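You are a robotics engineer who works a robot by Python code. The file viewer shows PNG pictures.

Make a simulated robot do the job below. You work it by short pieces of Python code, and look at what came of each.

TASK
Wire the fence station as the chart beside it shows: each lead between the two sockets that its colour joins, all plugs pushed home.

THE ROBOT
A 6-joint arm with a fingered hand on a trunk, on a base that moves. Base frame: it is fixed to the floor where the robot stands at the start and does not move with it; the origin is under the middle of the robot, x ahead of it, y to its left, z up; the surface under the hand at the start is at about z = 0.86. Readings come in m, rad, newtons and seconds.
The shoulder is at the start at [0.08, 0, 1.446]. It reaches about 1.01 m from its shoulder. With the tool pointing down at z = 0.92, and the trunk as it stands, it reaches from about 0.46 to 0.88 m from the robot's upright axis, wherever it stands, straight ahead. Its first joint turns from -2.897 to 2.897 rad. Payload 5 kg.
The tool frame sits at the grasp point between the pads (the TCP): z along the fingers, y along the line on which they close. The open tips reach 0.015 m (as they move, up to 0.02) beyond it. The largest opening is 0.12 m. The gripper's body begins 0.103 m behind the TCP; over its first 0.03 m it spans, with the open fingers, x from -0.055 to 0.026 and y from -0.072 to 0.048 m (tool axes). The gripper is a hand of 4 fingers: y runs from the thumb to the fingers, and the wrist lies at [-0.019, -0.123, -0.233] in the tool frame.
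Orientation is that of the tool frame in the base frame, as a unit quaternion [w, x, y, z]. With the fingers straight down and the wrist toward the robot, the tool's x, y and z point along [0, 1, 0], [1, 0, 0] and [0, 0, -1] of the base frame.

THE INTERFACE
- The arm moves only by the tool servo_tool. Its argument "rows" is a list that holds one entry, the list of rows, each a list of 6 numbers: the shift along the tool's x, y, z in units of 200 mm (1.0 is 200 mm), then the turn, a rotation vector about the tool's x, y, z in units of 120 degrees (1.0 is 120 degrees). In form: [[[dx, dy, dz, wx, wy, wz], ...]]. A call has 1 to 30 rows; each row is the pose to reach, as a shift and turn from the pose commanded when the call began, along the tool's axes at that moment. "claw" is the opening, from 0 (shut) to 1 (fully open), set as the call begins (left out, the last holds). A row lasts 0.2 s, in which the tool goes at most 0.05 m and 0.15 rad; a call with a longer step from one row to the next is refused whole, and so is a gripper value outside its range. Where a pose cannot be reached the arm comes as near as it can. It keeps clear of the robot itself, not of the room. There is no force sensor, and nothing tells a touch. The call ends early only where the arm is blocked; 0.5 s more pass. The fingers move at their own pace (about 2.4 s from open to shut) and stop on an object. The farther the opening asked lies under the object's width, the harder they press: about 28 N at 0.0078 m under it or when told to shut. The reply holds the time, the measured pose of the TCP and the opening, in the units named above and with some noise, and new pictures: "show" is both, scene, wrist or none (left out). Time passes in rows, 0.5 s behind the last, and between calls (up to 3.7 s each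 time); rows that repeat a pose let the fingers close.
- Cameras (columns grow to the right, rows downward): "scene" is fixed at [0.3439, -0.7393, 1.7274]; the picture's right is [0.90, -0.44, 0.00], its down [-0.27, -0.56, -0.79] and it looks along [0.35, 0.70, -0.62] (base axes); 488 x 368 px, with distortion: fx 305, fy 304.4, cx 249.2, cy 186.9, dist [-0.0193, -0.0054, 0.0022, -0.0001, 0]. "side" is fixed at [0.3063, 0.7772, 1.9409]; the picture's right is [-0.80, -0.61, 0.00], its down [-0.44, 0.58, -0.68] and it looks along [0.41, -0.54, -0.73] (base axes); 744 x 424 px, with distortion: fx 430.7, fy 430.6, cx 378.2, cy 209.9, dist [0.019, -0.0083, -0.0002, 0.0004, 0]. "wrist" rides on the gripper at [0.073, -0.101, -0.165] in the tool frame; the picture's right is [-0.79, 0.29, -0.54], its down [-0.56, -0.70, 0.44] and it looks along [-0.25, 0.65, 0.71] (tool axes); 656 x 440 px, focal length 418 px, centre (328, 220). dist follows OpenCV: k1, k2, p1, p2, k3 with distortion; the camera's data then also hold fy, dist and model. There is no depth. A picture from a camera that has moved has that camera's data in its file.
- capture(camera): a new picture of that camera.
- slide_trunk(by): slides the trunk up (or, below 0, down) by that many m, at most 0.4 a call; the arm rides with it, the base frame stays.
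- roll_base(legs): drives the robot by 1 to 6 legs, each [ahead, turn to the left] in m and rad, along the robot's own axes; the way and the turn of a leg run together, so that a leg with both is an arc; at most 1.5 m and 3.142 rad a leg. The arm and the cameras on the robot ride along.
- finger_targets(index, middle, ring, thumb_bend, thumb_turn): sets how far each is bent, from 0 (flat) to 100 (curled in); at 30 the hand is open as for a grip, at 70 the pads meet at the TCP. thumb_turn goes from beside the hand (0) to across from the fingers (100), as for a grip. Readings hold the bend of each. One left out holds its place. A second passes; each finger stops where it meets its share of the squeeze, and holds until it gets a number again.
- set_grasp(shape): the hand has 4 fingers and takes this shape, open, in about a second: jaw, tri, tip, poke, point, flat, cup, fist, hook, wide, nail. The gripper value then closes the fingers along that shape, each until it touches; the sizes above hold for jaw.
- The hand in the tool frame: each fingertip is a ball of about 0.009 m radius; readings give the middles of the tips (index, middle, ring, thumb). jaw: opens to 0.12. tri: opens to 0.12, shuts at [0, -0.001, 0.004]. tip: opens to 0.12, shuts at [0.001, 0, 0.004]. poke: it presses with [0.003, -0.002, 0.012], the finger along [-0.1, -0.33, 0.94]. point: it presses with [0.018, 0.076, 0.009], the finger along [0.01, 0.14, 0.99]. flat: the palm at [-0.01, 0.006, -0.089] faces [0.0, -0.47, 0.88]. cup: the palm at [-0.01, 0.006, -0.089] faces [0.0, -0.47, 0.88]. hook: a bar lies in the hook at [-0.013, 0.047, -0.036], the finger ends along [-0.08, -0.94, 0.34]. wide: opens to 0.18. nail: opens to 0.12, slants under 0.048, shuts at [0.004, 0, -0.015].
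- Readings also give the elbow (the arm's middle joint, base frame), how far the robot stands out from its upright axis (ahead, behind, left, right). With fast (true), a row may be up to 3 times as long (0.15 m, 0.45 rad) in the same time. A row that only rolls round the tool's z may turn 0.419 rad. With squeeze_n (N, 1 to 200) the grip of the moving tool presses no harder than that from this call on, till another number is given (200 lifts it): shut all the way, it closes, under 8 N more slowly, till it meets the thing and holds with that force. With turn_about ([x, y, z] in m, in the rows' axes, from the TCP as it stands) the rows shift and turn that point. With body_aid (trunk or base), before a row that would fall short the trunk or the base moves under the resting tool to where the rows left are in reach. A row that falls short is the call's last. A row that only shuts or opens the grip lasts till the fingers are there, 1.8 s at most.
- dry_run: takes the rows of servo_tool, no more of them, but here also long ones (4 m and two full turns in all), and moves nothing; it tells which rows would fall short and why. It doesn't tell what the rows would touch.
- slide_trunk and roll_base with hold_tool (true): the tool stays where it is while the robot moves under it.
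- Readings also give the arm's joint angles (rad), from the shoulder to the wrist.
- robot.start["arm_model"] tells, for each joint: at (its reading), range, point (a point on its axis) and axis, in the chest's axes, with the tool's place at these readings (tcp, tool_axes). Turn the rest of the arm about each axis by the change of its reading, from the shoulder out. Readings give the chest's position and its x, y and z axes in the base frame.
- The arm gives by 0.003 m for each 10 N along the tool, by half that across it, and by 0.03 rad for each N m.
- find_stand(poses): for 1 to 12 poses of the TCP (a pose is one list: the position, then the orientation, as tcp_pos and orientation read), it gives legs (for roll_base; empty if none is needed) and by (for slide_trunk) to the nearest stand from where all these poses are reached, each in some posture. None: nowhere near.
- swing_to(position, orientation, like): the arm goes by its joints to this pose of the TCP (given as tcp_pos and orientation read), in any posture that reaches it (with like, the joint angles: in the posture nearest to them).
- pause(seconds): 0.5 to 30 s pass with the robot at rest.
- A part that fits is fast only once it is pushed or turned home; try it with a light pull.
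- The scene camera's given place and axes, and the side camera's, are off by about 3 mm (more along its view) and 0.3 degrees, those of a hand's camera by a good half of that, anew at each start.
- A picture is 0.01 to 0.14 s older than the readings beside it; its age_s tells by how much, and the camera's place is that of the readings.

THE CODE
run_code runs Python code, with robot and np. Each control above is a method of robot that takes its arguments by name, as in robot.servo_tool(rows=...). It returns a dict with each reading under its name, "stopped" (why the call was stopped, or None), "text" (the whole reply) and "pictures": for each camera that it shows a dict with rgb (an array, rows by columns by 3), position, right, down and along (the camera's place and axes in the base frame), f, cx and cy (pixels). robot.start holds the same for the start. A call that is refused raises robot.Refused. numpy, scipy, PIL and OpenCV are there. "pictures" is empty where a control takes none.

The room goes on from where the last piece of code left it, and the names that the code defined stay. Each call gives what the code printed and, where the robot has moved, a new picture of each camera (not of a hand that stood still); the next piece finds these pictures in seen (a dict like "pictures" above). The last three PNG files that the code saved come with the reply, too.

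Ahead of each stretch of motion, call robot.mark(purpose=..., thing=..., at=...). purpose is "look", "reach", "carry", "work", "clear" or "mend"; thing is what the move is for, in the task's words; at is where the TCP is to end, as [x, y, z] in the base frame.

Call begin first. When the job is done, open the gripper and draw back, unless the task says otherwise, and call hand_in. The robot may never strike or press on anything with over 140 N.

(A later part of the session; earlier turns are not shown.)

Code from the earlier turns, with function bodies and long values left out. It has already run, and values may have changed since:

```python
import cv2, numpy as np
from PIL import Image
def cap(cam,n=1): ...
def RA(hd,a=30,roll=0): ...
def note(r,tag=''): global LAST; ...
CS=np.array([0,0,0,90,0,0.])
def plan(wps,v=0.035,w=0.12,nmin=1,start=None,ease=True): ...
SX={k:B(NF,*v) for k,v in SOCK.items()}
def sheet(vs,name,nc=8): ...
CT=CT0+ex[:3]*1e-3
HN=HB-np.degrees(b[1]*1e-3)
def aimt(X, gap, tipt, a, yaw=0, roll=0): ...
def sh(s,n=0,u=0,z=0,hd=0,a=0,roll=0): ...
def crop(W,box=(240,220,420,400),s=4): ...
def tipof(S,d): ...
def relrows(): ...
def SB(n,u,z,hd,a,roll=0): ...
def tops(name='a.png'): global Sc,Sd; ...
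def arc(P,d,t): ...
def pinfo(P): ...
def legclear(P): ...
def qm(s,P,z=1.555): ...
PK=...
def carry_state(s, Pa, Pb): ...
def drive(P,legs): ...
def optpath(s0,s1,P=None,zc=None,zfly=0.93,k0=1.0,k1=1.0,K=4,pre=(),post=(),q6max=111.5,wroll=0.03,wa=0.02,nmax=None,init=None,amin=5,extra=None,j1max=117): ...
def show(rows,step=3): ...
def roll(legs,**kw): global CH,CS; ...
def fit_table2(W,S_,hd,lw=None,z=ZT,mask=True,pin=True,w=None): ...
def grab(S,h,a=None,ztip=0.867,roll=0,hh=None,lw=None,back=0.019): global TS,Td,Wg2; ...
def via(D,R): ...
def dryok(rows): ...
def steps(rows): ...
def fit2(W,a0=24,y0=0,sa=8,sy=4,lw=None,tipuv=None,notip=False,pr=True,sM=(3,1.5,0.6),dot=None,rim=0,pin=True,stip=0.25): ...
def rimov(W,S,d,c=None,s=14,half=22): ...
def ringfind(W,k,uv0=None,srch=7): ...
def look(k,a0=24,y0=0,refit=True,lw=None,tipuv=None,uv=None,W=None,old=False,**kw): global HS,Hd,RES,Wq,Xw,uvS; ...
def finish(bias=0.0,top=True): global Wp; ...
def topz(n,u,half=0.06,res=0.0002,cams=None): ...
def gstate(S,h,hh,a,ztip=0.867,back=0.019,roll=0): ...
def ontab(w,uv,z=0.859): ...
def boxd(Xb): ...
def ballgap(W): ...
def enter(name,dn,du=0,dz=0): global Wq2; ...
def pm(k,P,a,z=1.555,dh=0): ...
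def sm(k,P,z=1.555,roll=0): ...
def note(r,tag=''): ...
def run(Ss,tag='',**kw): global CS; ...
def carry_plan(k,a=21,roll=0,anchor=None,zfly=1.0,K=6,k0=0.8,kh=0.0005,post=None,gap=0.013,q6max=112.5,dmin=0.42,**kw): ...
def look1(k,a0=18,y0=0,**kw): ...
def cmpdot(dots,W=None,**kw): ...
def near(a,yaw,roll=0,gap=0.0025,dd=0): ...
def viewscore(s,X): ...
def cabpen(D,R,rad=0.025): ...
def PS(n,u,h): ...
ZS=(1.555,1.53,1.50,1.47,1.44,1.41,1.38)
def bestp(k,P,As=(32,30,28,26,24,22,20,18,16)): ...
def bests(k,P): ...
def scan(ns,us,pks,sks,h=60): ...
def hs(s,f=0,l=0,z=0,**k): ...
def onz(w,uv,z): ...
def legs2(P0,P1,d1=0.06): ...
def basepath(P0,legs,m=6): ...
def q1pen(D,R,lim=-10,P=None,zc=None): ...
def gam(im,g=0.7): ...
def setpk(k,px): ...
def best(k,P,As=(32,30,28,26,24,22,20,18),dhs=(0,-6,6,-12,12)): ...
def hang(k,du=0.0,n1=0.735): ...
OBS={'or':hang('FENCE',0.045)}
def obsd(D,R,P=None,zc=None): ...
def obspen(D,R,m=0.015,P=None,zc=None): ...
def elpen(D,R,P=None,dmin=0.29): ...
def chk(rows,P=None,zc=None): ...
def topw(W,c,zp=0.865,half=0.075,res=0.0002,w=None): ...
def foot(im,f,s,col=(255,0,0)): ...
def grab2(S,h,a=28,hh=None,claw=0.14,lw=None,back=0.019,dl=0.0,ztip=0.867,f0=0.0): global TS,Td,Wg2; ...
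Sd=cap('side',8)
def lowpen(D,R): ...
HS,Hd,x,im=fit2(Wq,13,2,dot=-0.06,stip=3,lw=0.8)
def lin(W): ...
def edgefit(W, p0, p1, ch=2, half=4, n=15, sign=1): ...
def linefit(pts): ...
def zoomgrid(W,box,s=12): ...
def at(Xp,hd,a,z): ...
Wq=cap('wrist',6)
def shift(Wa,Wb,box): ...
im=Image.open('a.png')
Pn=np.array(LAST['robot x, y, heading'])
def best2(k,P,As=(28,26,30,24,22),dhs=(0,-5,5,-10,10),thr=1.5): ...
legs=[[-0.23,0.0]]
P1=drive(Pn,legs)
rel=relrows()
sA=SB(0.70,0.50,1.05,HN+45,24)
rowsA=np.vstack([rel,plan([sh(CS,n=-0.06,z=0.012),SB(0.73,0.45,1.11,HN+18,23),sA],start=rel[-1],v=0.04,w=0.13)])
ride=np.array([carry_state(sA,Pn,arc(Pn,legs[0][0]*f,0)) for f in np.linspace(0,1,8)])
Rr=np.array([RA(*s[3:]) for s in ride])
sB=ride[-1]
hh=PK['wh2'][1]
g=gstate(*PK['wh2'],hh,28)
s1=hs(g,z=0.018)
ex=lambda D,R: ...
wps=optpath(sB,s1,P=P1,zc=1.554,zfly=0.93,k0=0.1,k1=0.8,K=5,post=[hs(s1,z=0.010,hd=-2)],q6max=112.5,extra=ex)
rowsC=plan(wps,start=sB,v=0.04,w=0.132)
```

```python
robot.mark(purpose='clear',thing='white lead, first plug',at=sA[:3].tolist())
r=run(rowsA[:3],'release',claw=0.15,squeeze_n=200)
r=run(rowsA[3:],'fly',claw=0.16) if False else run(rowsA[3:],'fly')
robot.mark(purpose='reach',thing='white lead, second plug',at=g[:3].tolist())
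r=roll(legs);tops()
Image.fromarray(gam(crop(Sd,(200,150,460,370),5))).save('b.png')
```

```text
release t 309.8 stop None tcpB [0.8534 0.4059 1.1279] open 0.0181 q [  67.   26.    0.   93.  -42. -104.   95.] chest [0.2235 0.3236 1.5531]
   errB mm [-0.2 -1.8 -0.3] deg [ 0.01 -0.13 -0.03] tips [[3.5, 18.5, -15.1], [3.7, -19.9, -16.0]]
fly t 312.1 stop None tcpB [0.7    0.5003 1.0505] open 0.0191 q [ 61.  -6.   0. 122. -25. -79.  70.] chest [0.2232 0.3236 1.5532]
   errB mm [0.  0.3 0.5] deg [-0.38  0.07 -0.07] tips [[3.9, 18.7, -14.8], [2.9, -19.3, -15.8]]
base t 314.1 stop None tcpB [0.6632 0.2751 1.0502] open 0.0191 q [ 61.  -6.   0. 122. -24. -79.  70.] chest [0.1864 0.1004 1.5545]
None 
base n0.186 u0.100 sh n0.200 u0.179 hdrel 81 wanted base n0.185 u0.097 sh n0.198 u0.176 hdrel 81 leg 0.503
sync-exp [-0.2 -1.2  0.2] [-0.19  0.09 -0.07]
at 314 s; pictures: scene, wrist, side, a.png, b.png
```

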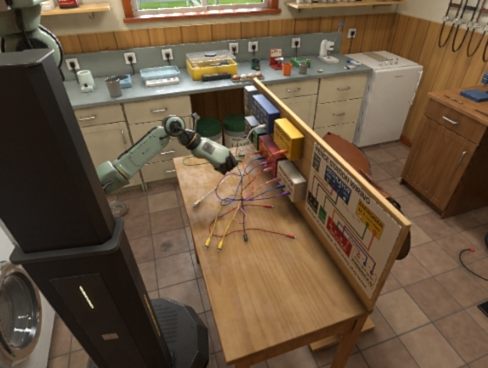

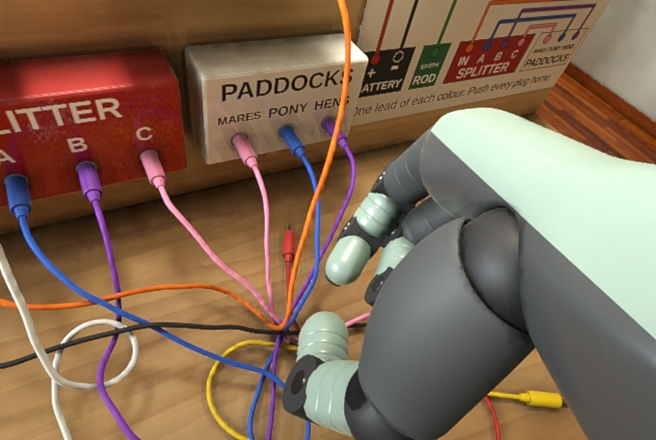

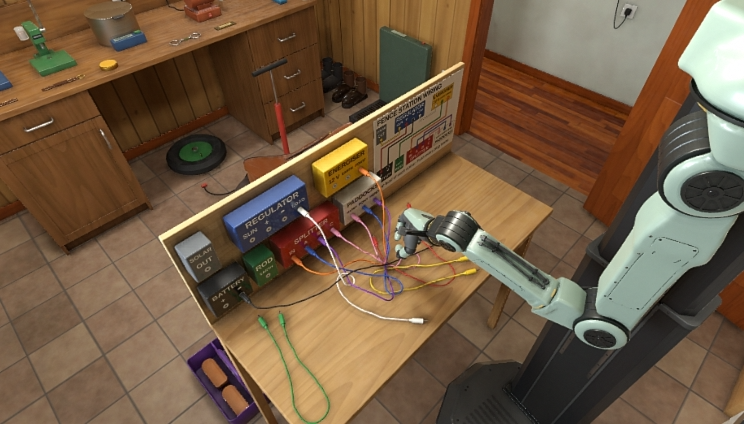

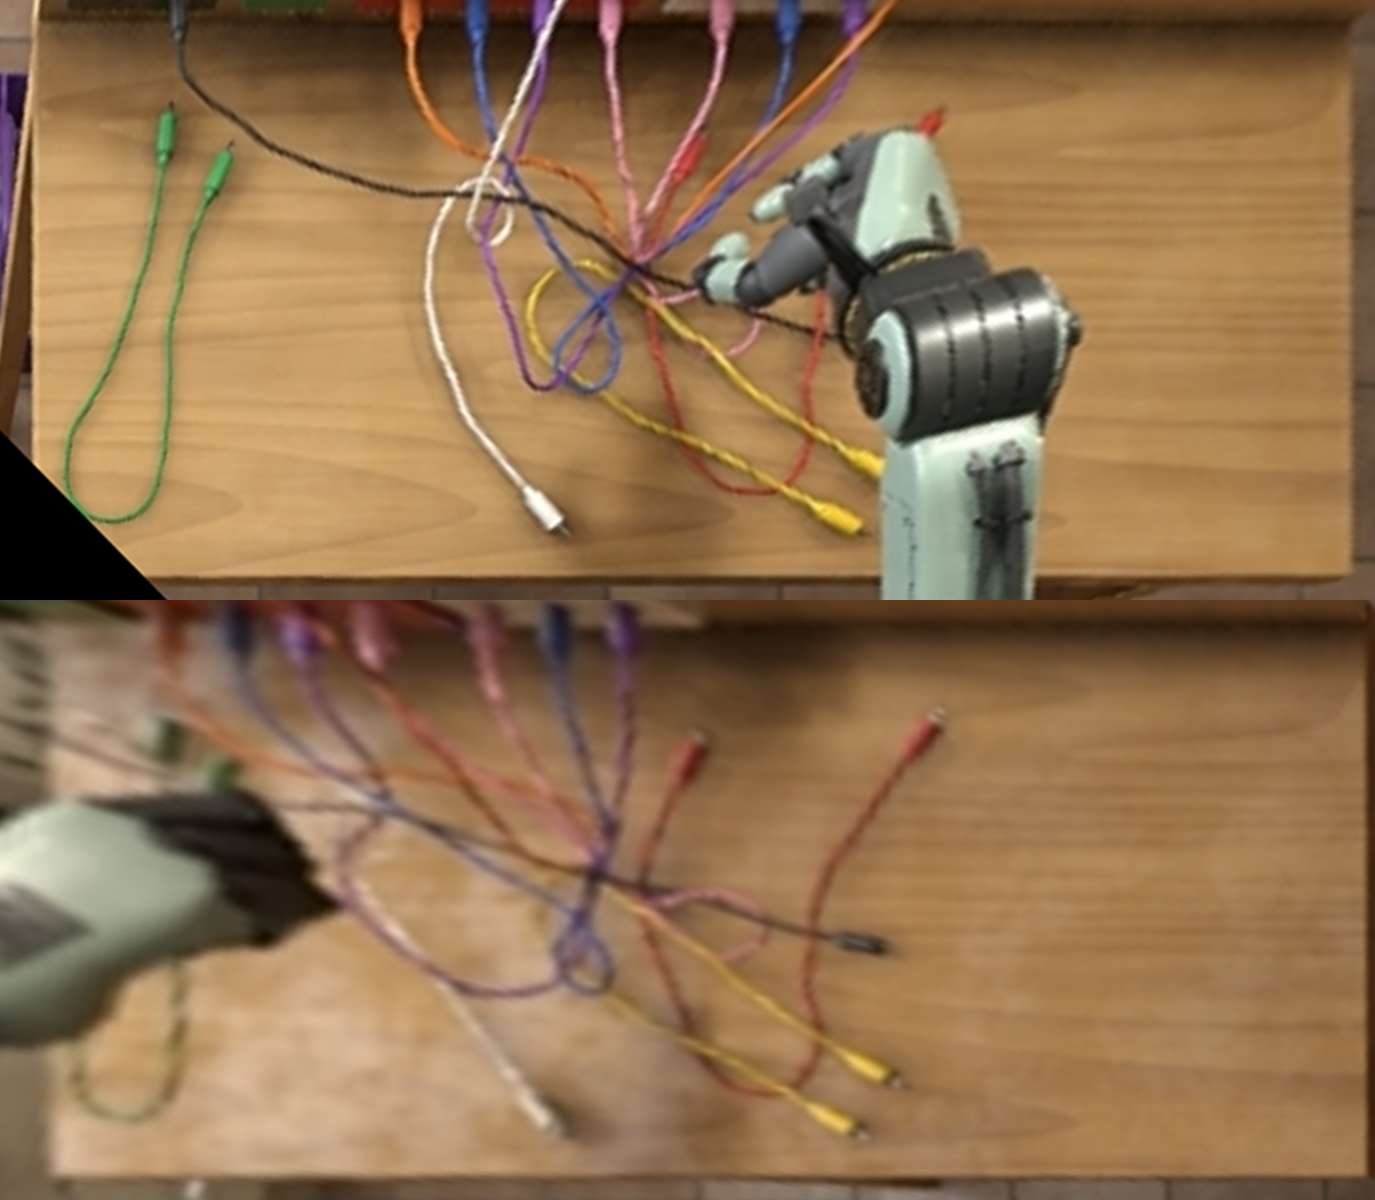

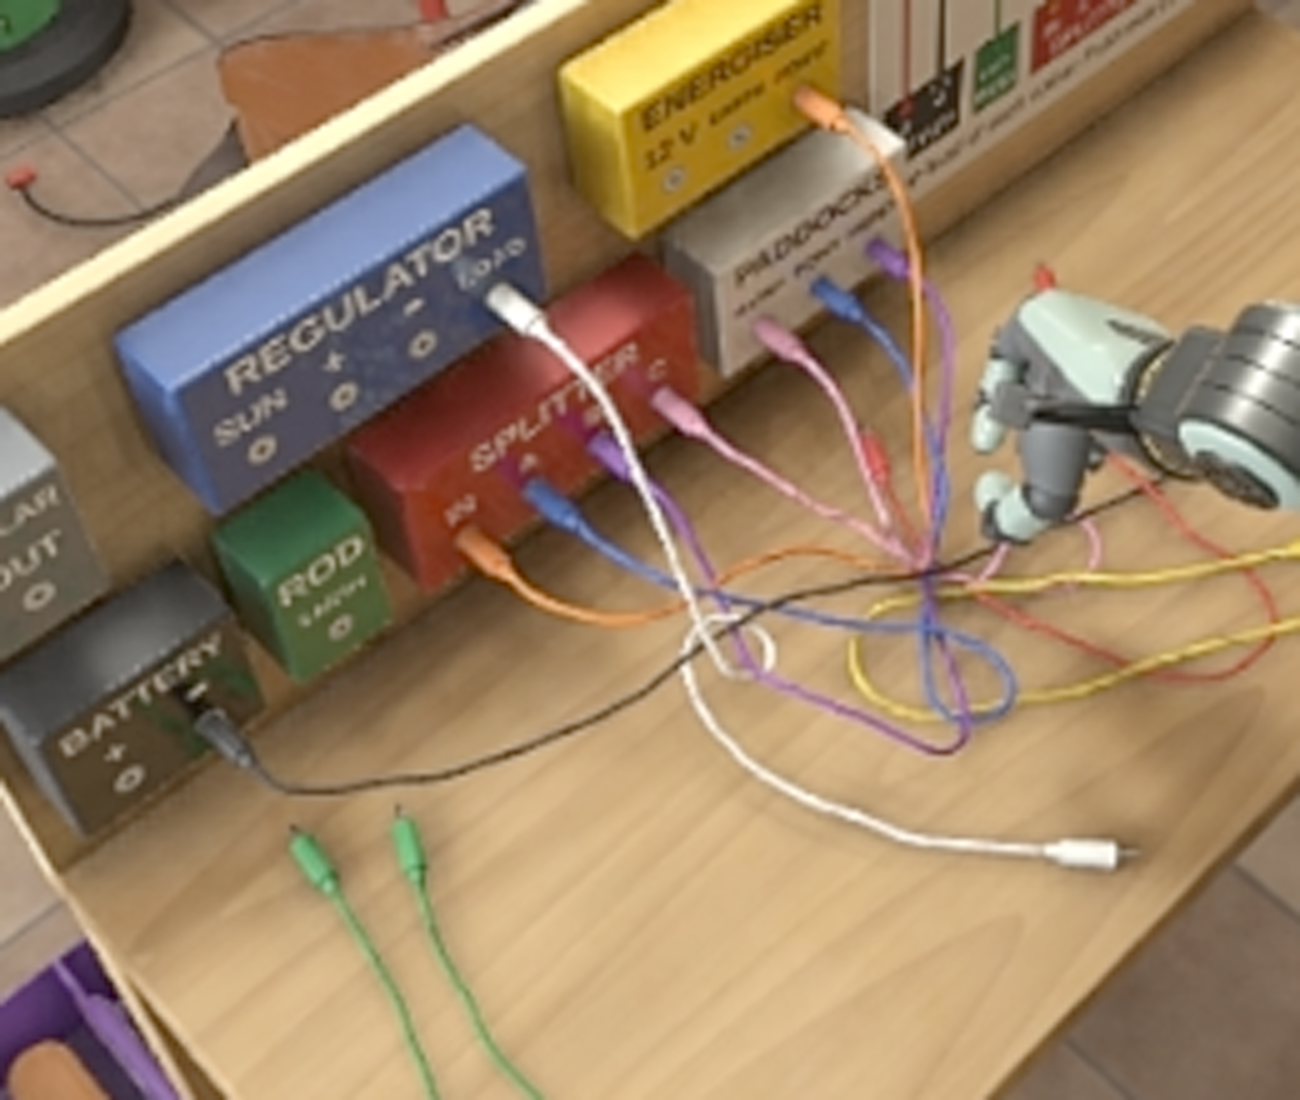

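```python
setpk('wh2',(557,526,530,495));hh=PK['wh2'][1];g=gstate(*PK['wh2'],hh,28);s1=hs(g,z=0.018)
ex=lambda D,R:np.r_[obspen(D,R,0.015),elpen(D,R,None,0.31)]
wps=optpath(CS,s1,zfly=0.93,k0=0.1,k1=0.8,K=5,post=[hs(s1,z=0.010,hd=-2)],q6max=112.5,extra=ex)
rows=plan(wps,v=0.04,w=0.132);out=chk(rows)
assert out[:,0].min()>1 and dryok(rows)
r=run(rows,'fly')
cap('wrist');Wg=cap('wrist',3);S1,hd1,im=fit_table2(Wg,*PK['wh2'],lw=0.8);sheet([crop(Wg,s=3),im],'g.png')
```

```text
wh2 [0.53  0.305 0.866] 221
rows 25 joint margin 2.5(row 22) hand 145 cam 269 wrist 169 | over table hand 45 cam 191 q [  63.   -8.    0.   44.  -21. -113. -107.] [ 86.  28.   0. 122.  44. -69.  65.]
cord gap mm [72, 67, 65, 65, 58, 56, 54, 53, 55, 61, 70, 77, 82, 88, 88, 70, 52, 34, 20, 9, 5, 11, 24, 35, 38]
margins [38, 42, 45, 46, 46, 43, 41, 39, 37, 34, 31, 27, 23, 20, 16, 14, 11, 9, 7, 5, 4, 3, 2, 3, 4] steps [0.011 0.131]
fly t 319.6 stop None tcpB [0.5394 0.3144 0.8708] open 0.0191 q [  66.   28.    0.   44.   23. -111. -107.] chest [0.1853 0.0965 1.5541]
   errB mm [-0.9 -2.3  0.7] deg [0.13 0.13 0.18] tips [[3.9, 18.7, -14.8], [2.9, -19.3, -15.8]]
[(847, [-0.9, 1.2, 213.2]), (844, [-0.9, 1.2, 213.2])]
plug [0.5292 0.3064 0.8655] hd rel 220.8
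at 320 s; pictures: scene, wrist, side, g.png
```

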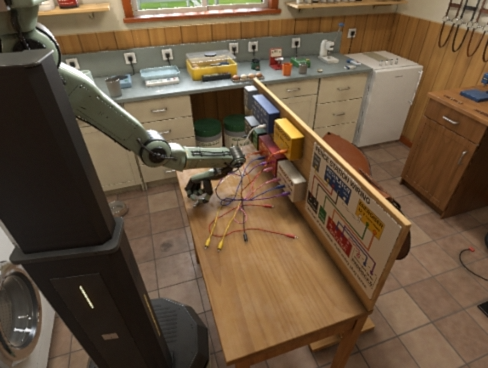

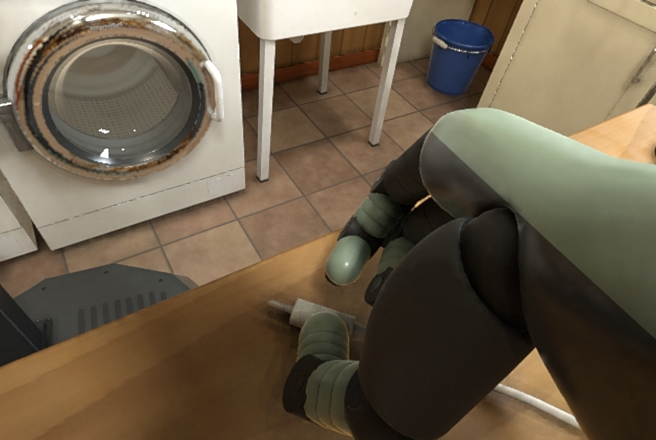

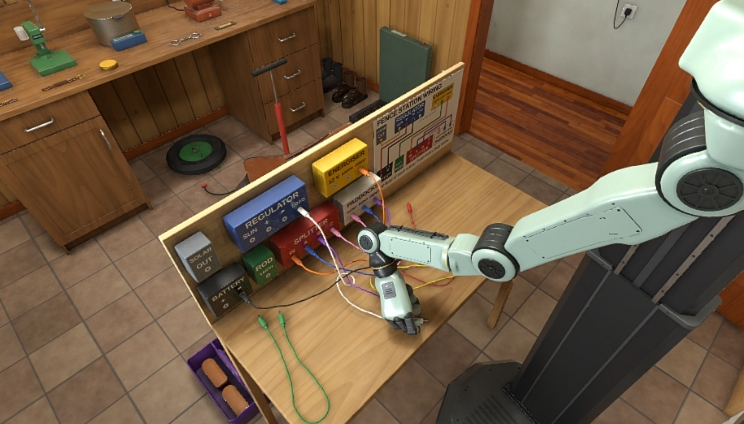

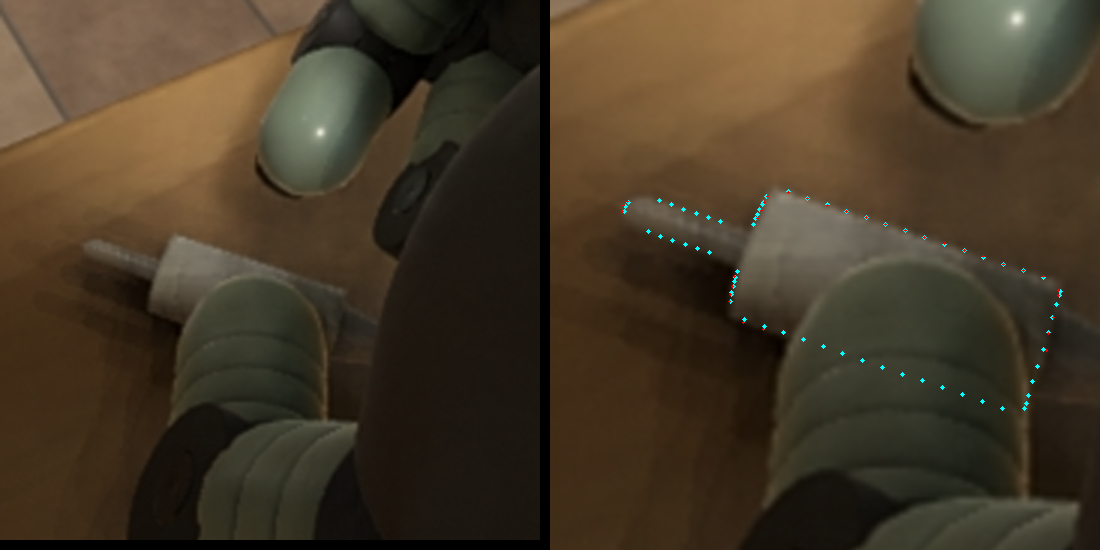

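```python
grab(S1,hd1,a=28,hh=hd1,lw=0.8,ztip=0.8665,back=0.0195)
s1=aimt(SX['12V'],0.012,np.array([0.0315,-0.0015,0.0005]),21,0,0)
l0=sh(CS,z=0.001);l1=sh(CS,z=0.004);l2=sh(CS,z=0.012)
wps=[SB(0.555,0.317,0.895,HN+195,28),SB(0.60,0.315,0.935,HN+140,29),SB(0.65,0.31,0.965,HN+85,31),SB(0.70,0.30,1.05,HN+25,32),sh(s1,n=-0.04,z=0.002,hd=2,a=4),s1]
rows=np.vstack([l0,l1,l2,plan(wps,start=l2,v=0.044,w=0.14)]);out=chk(rows);show(rows,3);print(dryok(rows))
```

```text
rows 4 joint margin 5.6(row 0) hand 200 cam 269 wrist 168 | over table hand 26 cam 172 q [  66.   28.    0.   35.   23. -109. -109.] [  66.   31.    0.   42.   23. -105. -107.]
down t 320.8 stop None tcpB [0.5396 0.3162 0.8547] open 0.0196 q [  66.   30.    0.   36.   23. -106. -109.] chest [0.1848 0.0962 1.5541]
   errB mm [-0.5 -2.   3.1] deg [ 0.23  0.12 -0.  ] tips [[3.1, 17.9, -14.5], [3.7, -19.2, -17.5]]
close5 t 321.5 stop None tcpB [0.54   0.3167 0.8551] open 0.0109 q [  66.   30.    0.   36.   23. -106. -109.] chest [0.1849 0.0961 1.5541]
   errB mm [-0.2 -1.4  3.5] deg [ 0.23  0.12 -0.  ] tips [[5.0, 13.1, -13.7], [4.9, -16.2, -16.7]]
[74.0, 93.0, 95.0, 48.0, 100.0]
[(1045, [-0.6, 2.2, 213.3]), (1042, [-0.6, 2.2, 213.3])]
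plug [0.5284 0.3085 0.8655] hd rel 220.9
S [18.9794  0.4489 -1.5168] M [ 3.0822  0.4441 -9.9594] [27.9715  0.0153] tcp z 0.8552556121391552 PP z 0.8701777131087963
rows 33 joint margin 5.6(row 4) hand 33 cam 103 wrist 168 | over table hand 27 cam 173 q [  53.  -10.    0.   35.  -45. -109. -109.] [ 86.  35.   0. 115.  46. -55. 106.]
cord gap mm [32, 33, 36, 26, 13, -1, -5, 2, 16, 33, 52, 70, 80, 81, 71, 63, 57, 54, 52, 49, 49, 52, 57, 56, 58, 63, 62, 59, 58, 53, 49, 48, 45]
margins [10, 9, 7, 6, 6, 6, 7, 8, 10, 13, 15, 19, 22, 26, 31, 35, 36, 37, 39, 41, 44, 48, 52, 56, 52, 46, 39, 32, 24, 17, 12, 10, 10] steps [0.043 0.155]
    [0.54  0.318 0.853] [221.  28.   0.]
    [0.543 0.318 0.869] [217.  28.   0.]
    [0.558 0.317 0.894] [193.  28.   0.]
    [0.576 0.316 0.914] [170.  28.   0.]
    [0.596 0.315 0.93 ] [146.  29.   0.]
    [0.617 0.313 0.945] [122.  30.   0.]
    [0.638 0.311 0.96 ] [99. 30.  0.]
    [0.658 0.308 0.982] [75. 31.  0.]
    [0.679 0.304 1.013] [51. 32.  0.]
    [0.711 0.299 1.053] [28. 31.  0.]
    [0.798 0.288 1.11 ] [ 5. 25.  0.]
    [0.844 0.285 1.118] [ 0. 21.  0.]
True
at 321 s; pictures: scene, wrist, side, g.png
```

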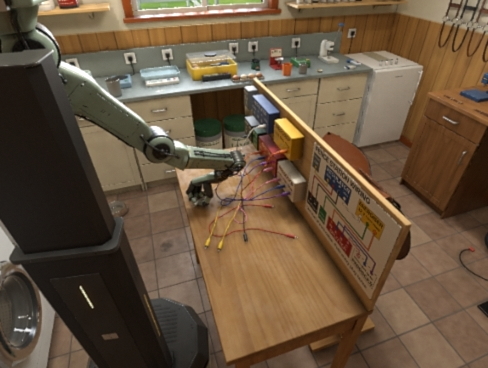

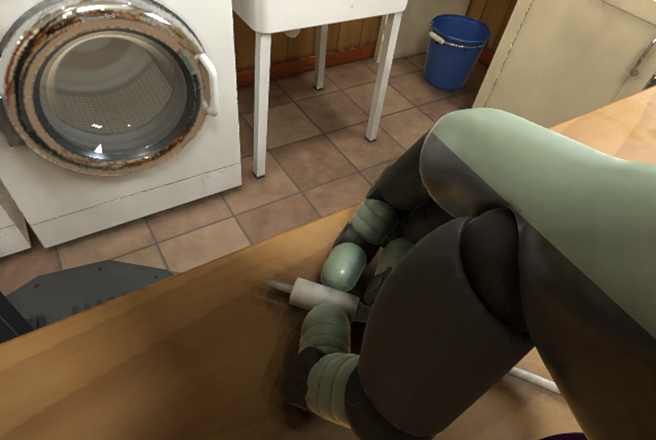

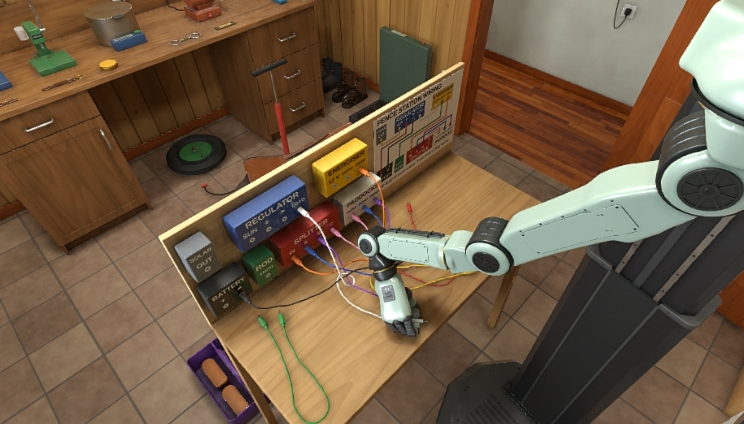

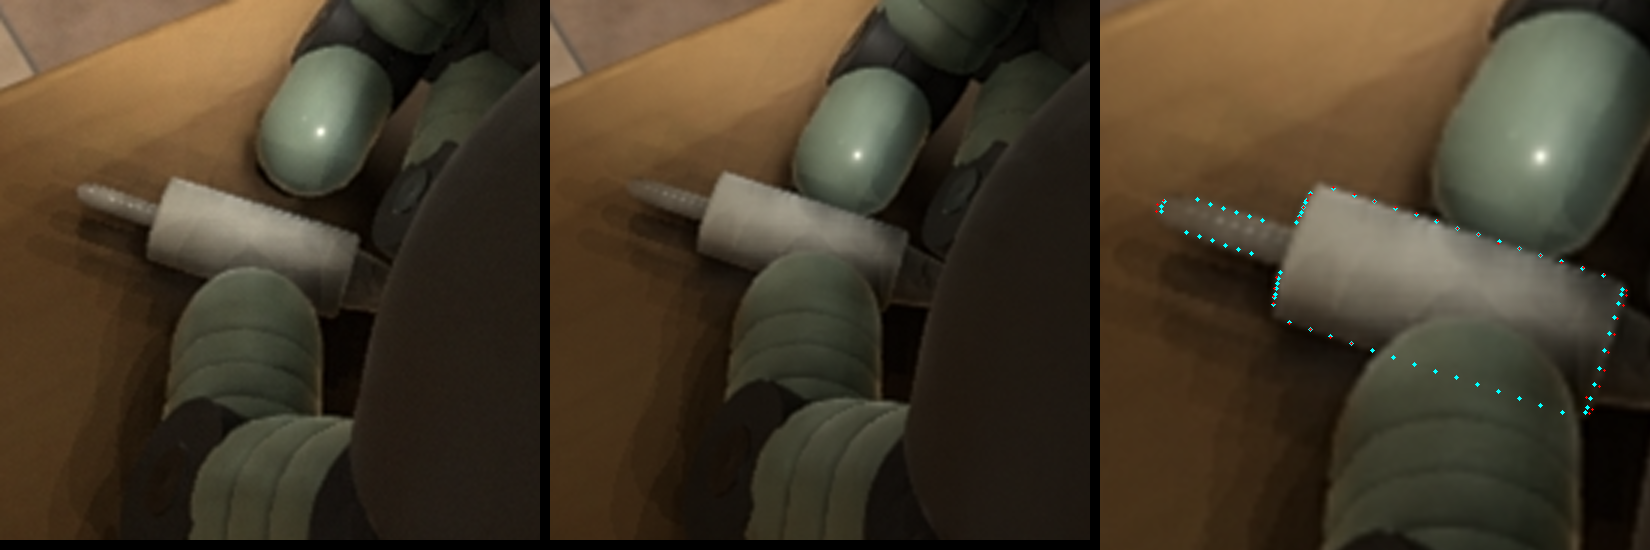

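```python
wps=[SB(0.539,0.322,0.893,HN+195,28),SB(0.59,0.318,0.935,HN+140,29),SB(0.65,0.31,0.965,HN+85,31),SB(0.70,0.30,1.05,HN+25,32),sh(s1,n=-0.04,z=0.002,hd=2,a=4),s1]
rows=np.vstack([l0,l1,l2,plan(wps,start=l2,v=0.044,w=0.134)]);out=chk(rows)
assert out[:,0].min()>1 and dryok(rows) and steps(rows)[1]<0.15
robot.mark(purpose='carry',thing='white lead, second plug, to ENERGISER 12 V',at=s1[:3].tolist())
r=run(rows,'carry',claw=0.0,squeeze_n=25)
look1('12V',19,0,lw=0.8)
Sc=cap('scene',6);Image.fromarray(zoomgrid(Wq,(248,260,378,340),11)).save('c.png')
```

```text
rows 34 joint margin 5.2(row 4) hand 33 cam 103 wrist 168 | over table hand 27 cam 173 q [  53.  -10.    0.   35.  -44. -110. -109.] [ 86.  35.   0. 115.  46. -55. 106.]
cord gap mm [32, 33, 36, 28, 18, 9, 6, 12, 24, 39, 56, 73, 89, 90, 81, 72, 64, 59, 57, 53, 50, 51, 54, 56, 56, 59, 63, 61, 59, 58, 53, 49, 48, 45]
margins [10, 9, 7, 6, 5, 5, 6, 8, 9, 12, 14, 18, 21, 25, 29, 33, 36, 37, 38, 40, 43, 46, 49, 53, 56, 51, 45, 38, 31, 24, 17, 12, 10, 10] steps [0.043 0.154]
Traceback (most recent call last):
  File "code235", line 3, in <module>
    assert out[:,0].min()>1 and dryok(rows) and steps(rows)[1]<0.15
           ^^^^^^^^^^^^^^^^^^^^^^^^^^^^^^^^^^^^^^^^^^^^^^^^^^^^^^^^
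AssertionError
at 321 s; pictures: scene, wrist, side
```

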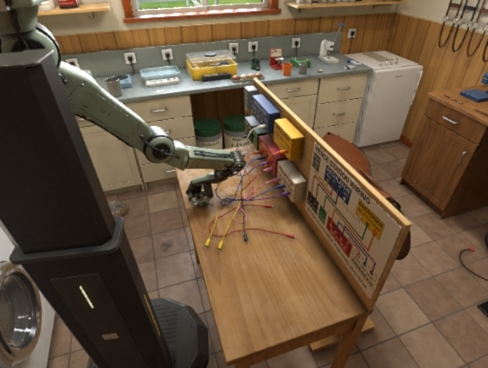

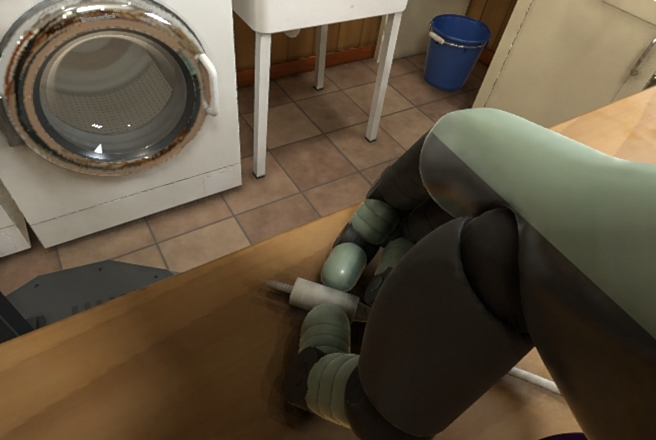

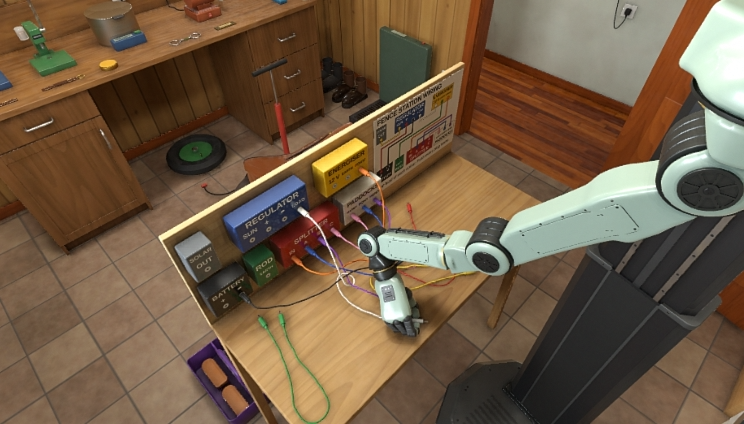

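```python
def steps2(rows):
    global CS
    keep=CS.copy();m=[0,0]
    for part in np.array_split(np.array(rows),int(np.ceil(len(rows)/30))):
        m=np.maximum(m,steps(part));CS=np.array(part[-1])
    CS=keep;return m
print(steps2(rows));assert steps2(rows)[1]<0.15
robot.mark(purpose='carry',thing='white lead, second plug, to ENERGISER 12 V',at=s1[:3].tolist())
r=run(rows,'carry',claw=0.0,squeeze_n=25)
look1('12V',19,0,lw=0.8)
Image.fromarray(zoomgrid(Wq,(248,260,378,340),11)).save('c.png')
```

```text
[0.0427 0.1336]
carry t 325.4 stop None tcpB [0.6142 0.3129 0.9482] open 0.0037 q [ 86.  -1.   0.  97.  43. -78. -26.] chest [0.185  0.0966 1.5541]
   errB mm [-0.  -1.8  1.2] deg [0.02 0.2  0.22] tips [[4.7, 9.9, -13.9], [3.7, -13.9, -16.4]]
carry t 329.3 stop None tcpB [0.8441 0.2817 1.1167] open 0.0032 q [  58.   34.    0.   77.  -43. -105.  106.] chest [0.1851 0.0965 1.5541]
   errB mm [-0.3 -3.6 -1.5] deg [ 0.03  0.32 -0.26] tips [[4.7, 9.9, -13.9], [3.9, -13.3, -17.3]]
hand: x [ 2.17  1.32  1.41  0.77 -4.4 ] dot -0.301 tip [34.5 -4.1 -8.4] dist 187.3 e 1.58 tipuv [267.8 277. ]
ring [242.  275.7] 43.4
sock in tool [42.3 -3.9  4.8] dist 197.1 vs map [-0.1  1.7 -1. ] act-cmd [ 0.2 -0.7 -0.6]
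socket-tip [11.9 -0.2 -9.6]
plug in world: left 4.3 up 19.5
at 329 s; pictures: scene, wrist, side, q.png, t.png, c.png
```

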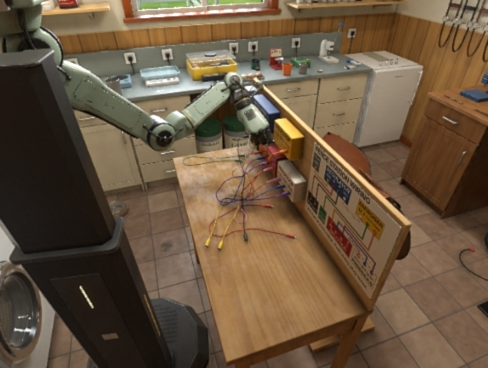

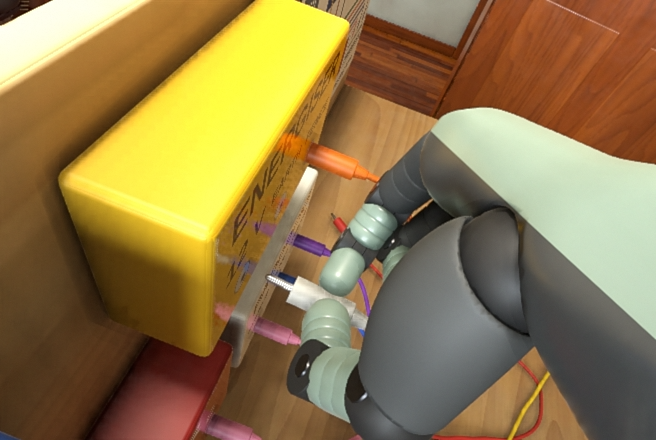

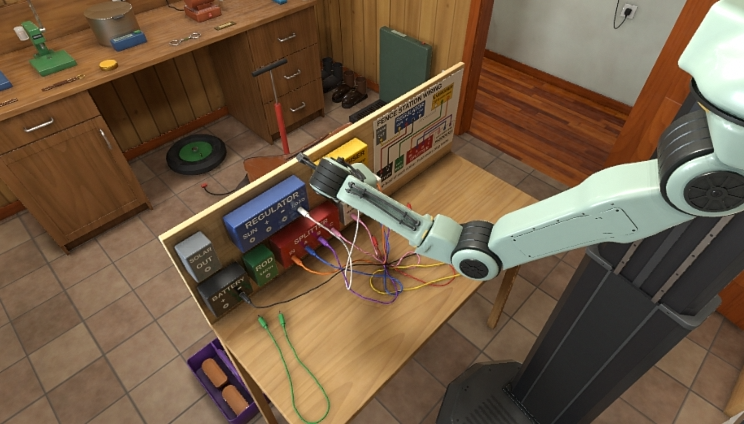

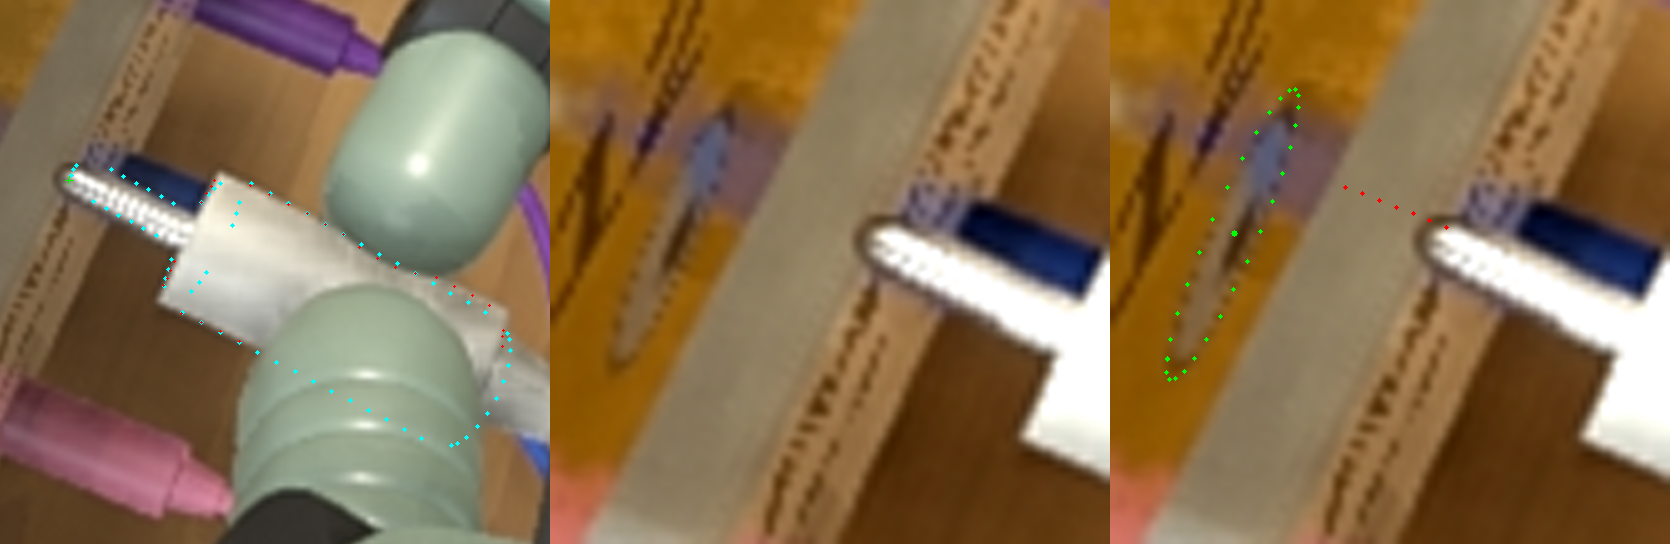

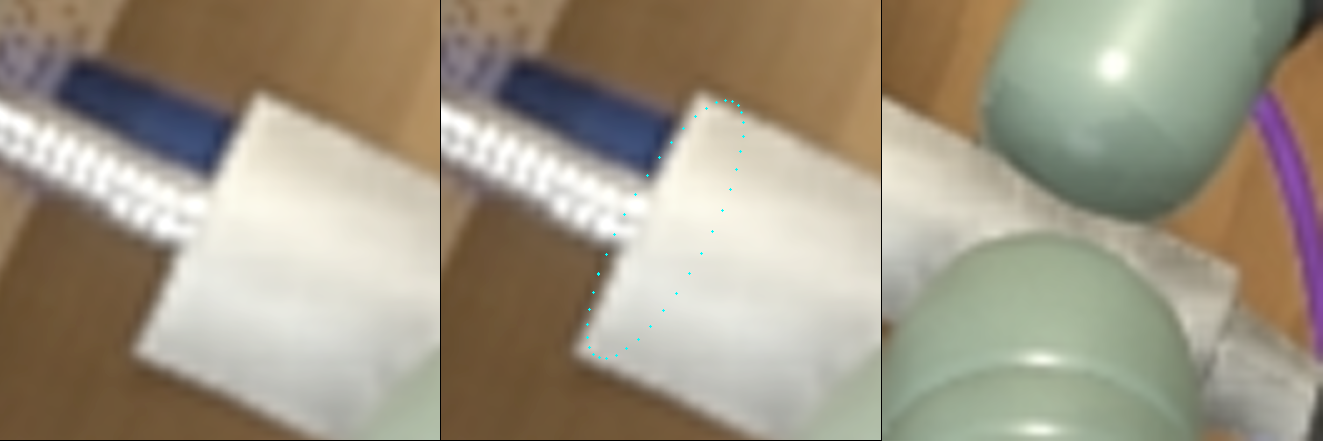

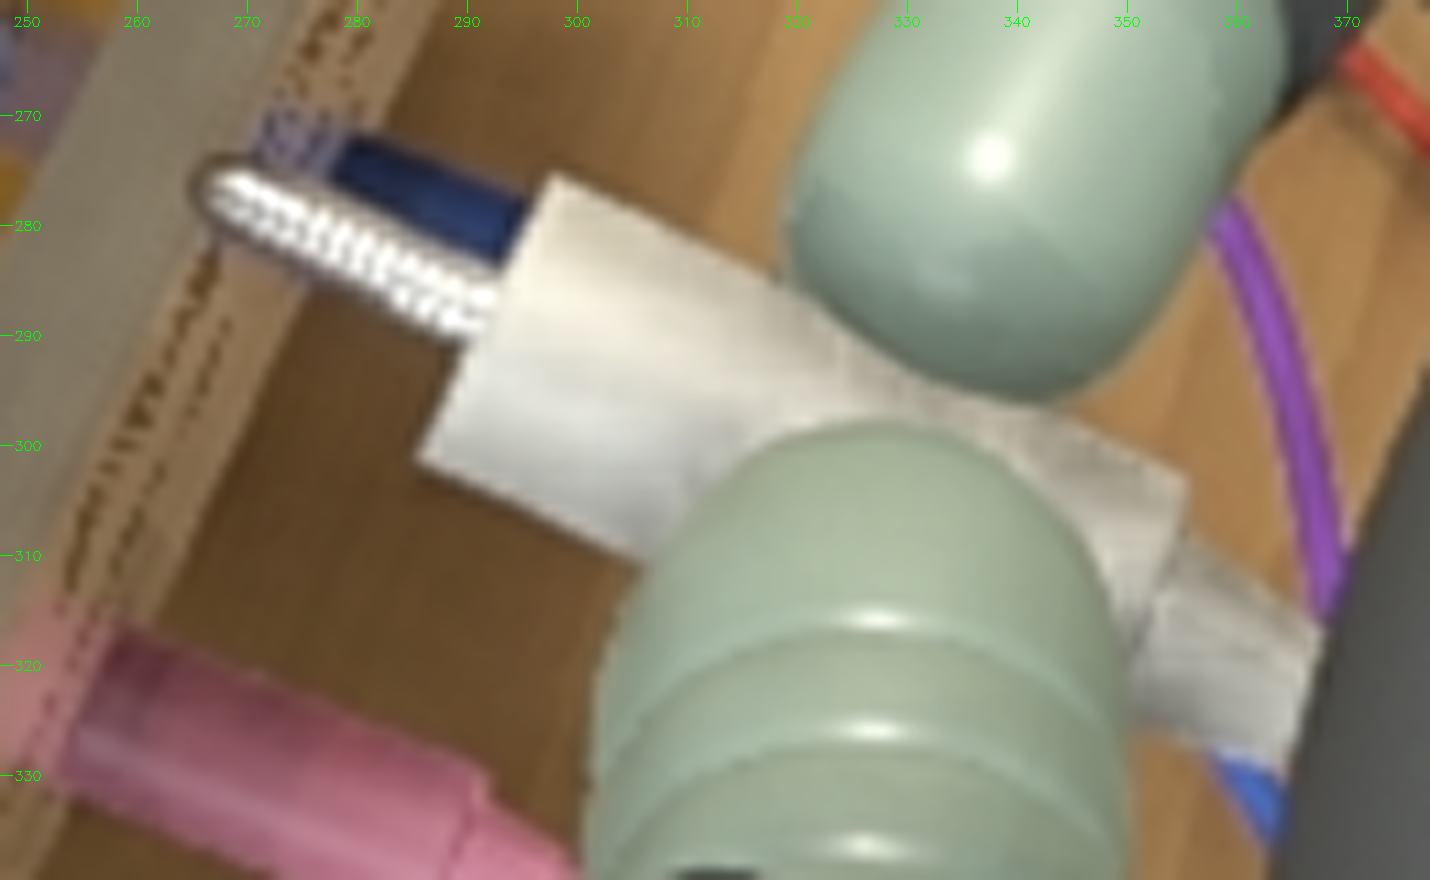

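```python
look('12V',18,2,dot=0.0,stip=.5,lw=0.8,W=Wq,uv=(242.1,276.2))
t=tipof(HS,Hd);dd=0.1967-np.linalg.norm(t-CT);print(dd)
r=near(18.5,1.5,roll=0,gap=0.0022,dd=dd)
look1('12V',18,2,dot=0.0,stip=.5,lw=0.8)
Image.fromarray(zoomgrid(Wq,(243,255,373,335),11)).save('c.png')
```

```text
hand: x [ 2.48  1.43  1.48 15.6   4.48] dot 0.001 tip [33.6  0.9 -0.1] dist 196.9 e 1.83 tipuv [267.8 276.9]
sock in tool [42.2 -4.1  4.9] dist 197.1 vs map [-0.2  1.8 -1.1] act-cmd [ 0.2 -0.7 -0.6]
socket-tip [ 9.8  5.  -1.7]
plug in world: left -4.6 up 5.1
-0.00023574303461923463
rows 4 joint margin 10.4(row 0) hand 25 cam 94 wrist 184 | over table hand 304 cam 438 q [  57.   35.    0.   74.  -43. -105.  104.] [  58.   37.    0.   76.  -42. -105.  106.]
near t 330.4 stop None tcpB [0.8521 0.2884 1.1185] open 0.0045 q [  58.   36.    0.   74.  -42. -105.  104.] chest [0.1854 0.0966 1.5541]
   errB mm [ 0.5 -0.9  0.9] deg [0.01 0.29 0.13] tips [[4.7, 9.9, -13.9], [4.0, -13.6, -16.5]]
hand: x [ 2.69  0.81  0.41 16.61  2.44] dot 0.000 tip [34.2 -0.9 -0.5] dist 195.7 e 1.51 tipuv [264.8 276. ]
ring [264.9 270. ] 27.5
sock in tool [34.9  2.7  0.9] dist 198.5 vs map [-0.2  1.1 -0.7] act-cmd [0.7 0.4 0.7]
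socket-tip [ 1.1 -3.5 -1.1]
plug in world: left -0.9 up 1.6
at 330 s; pictures: scene, wrist, side, q.png, t.png, c.png
```

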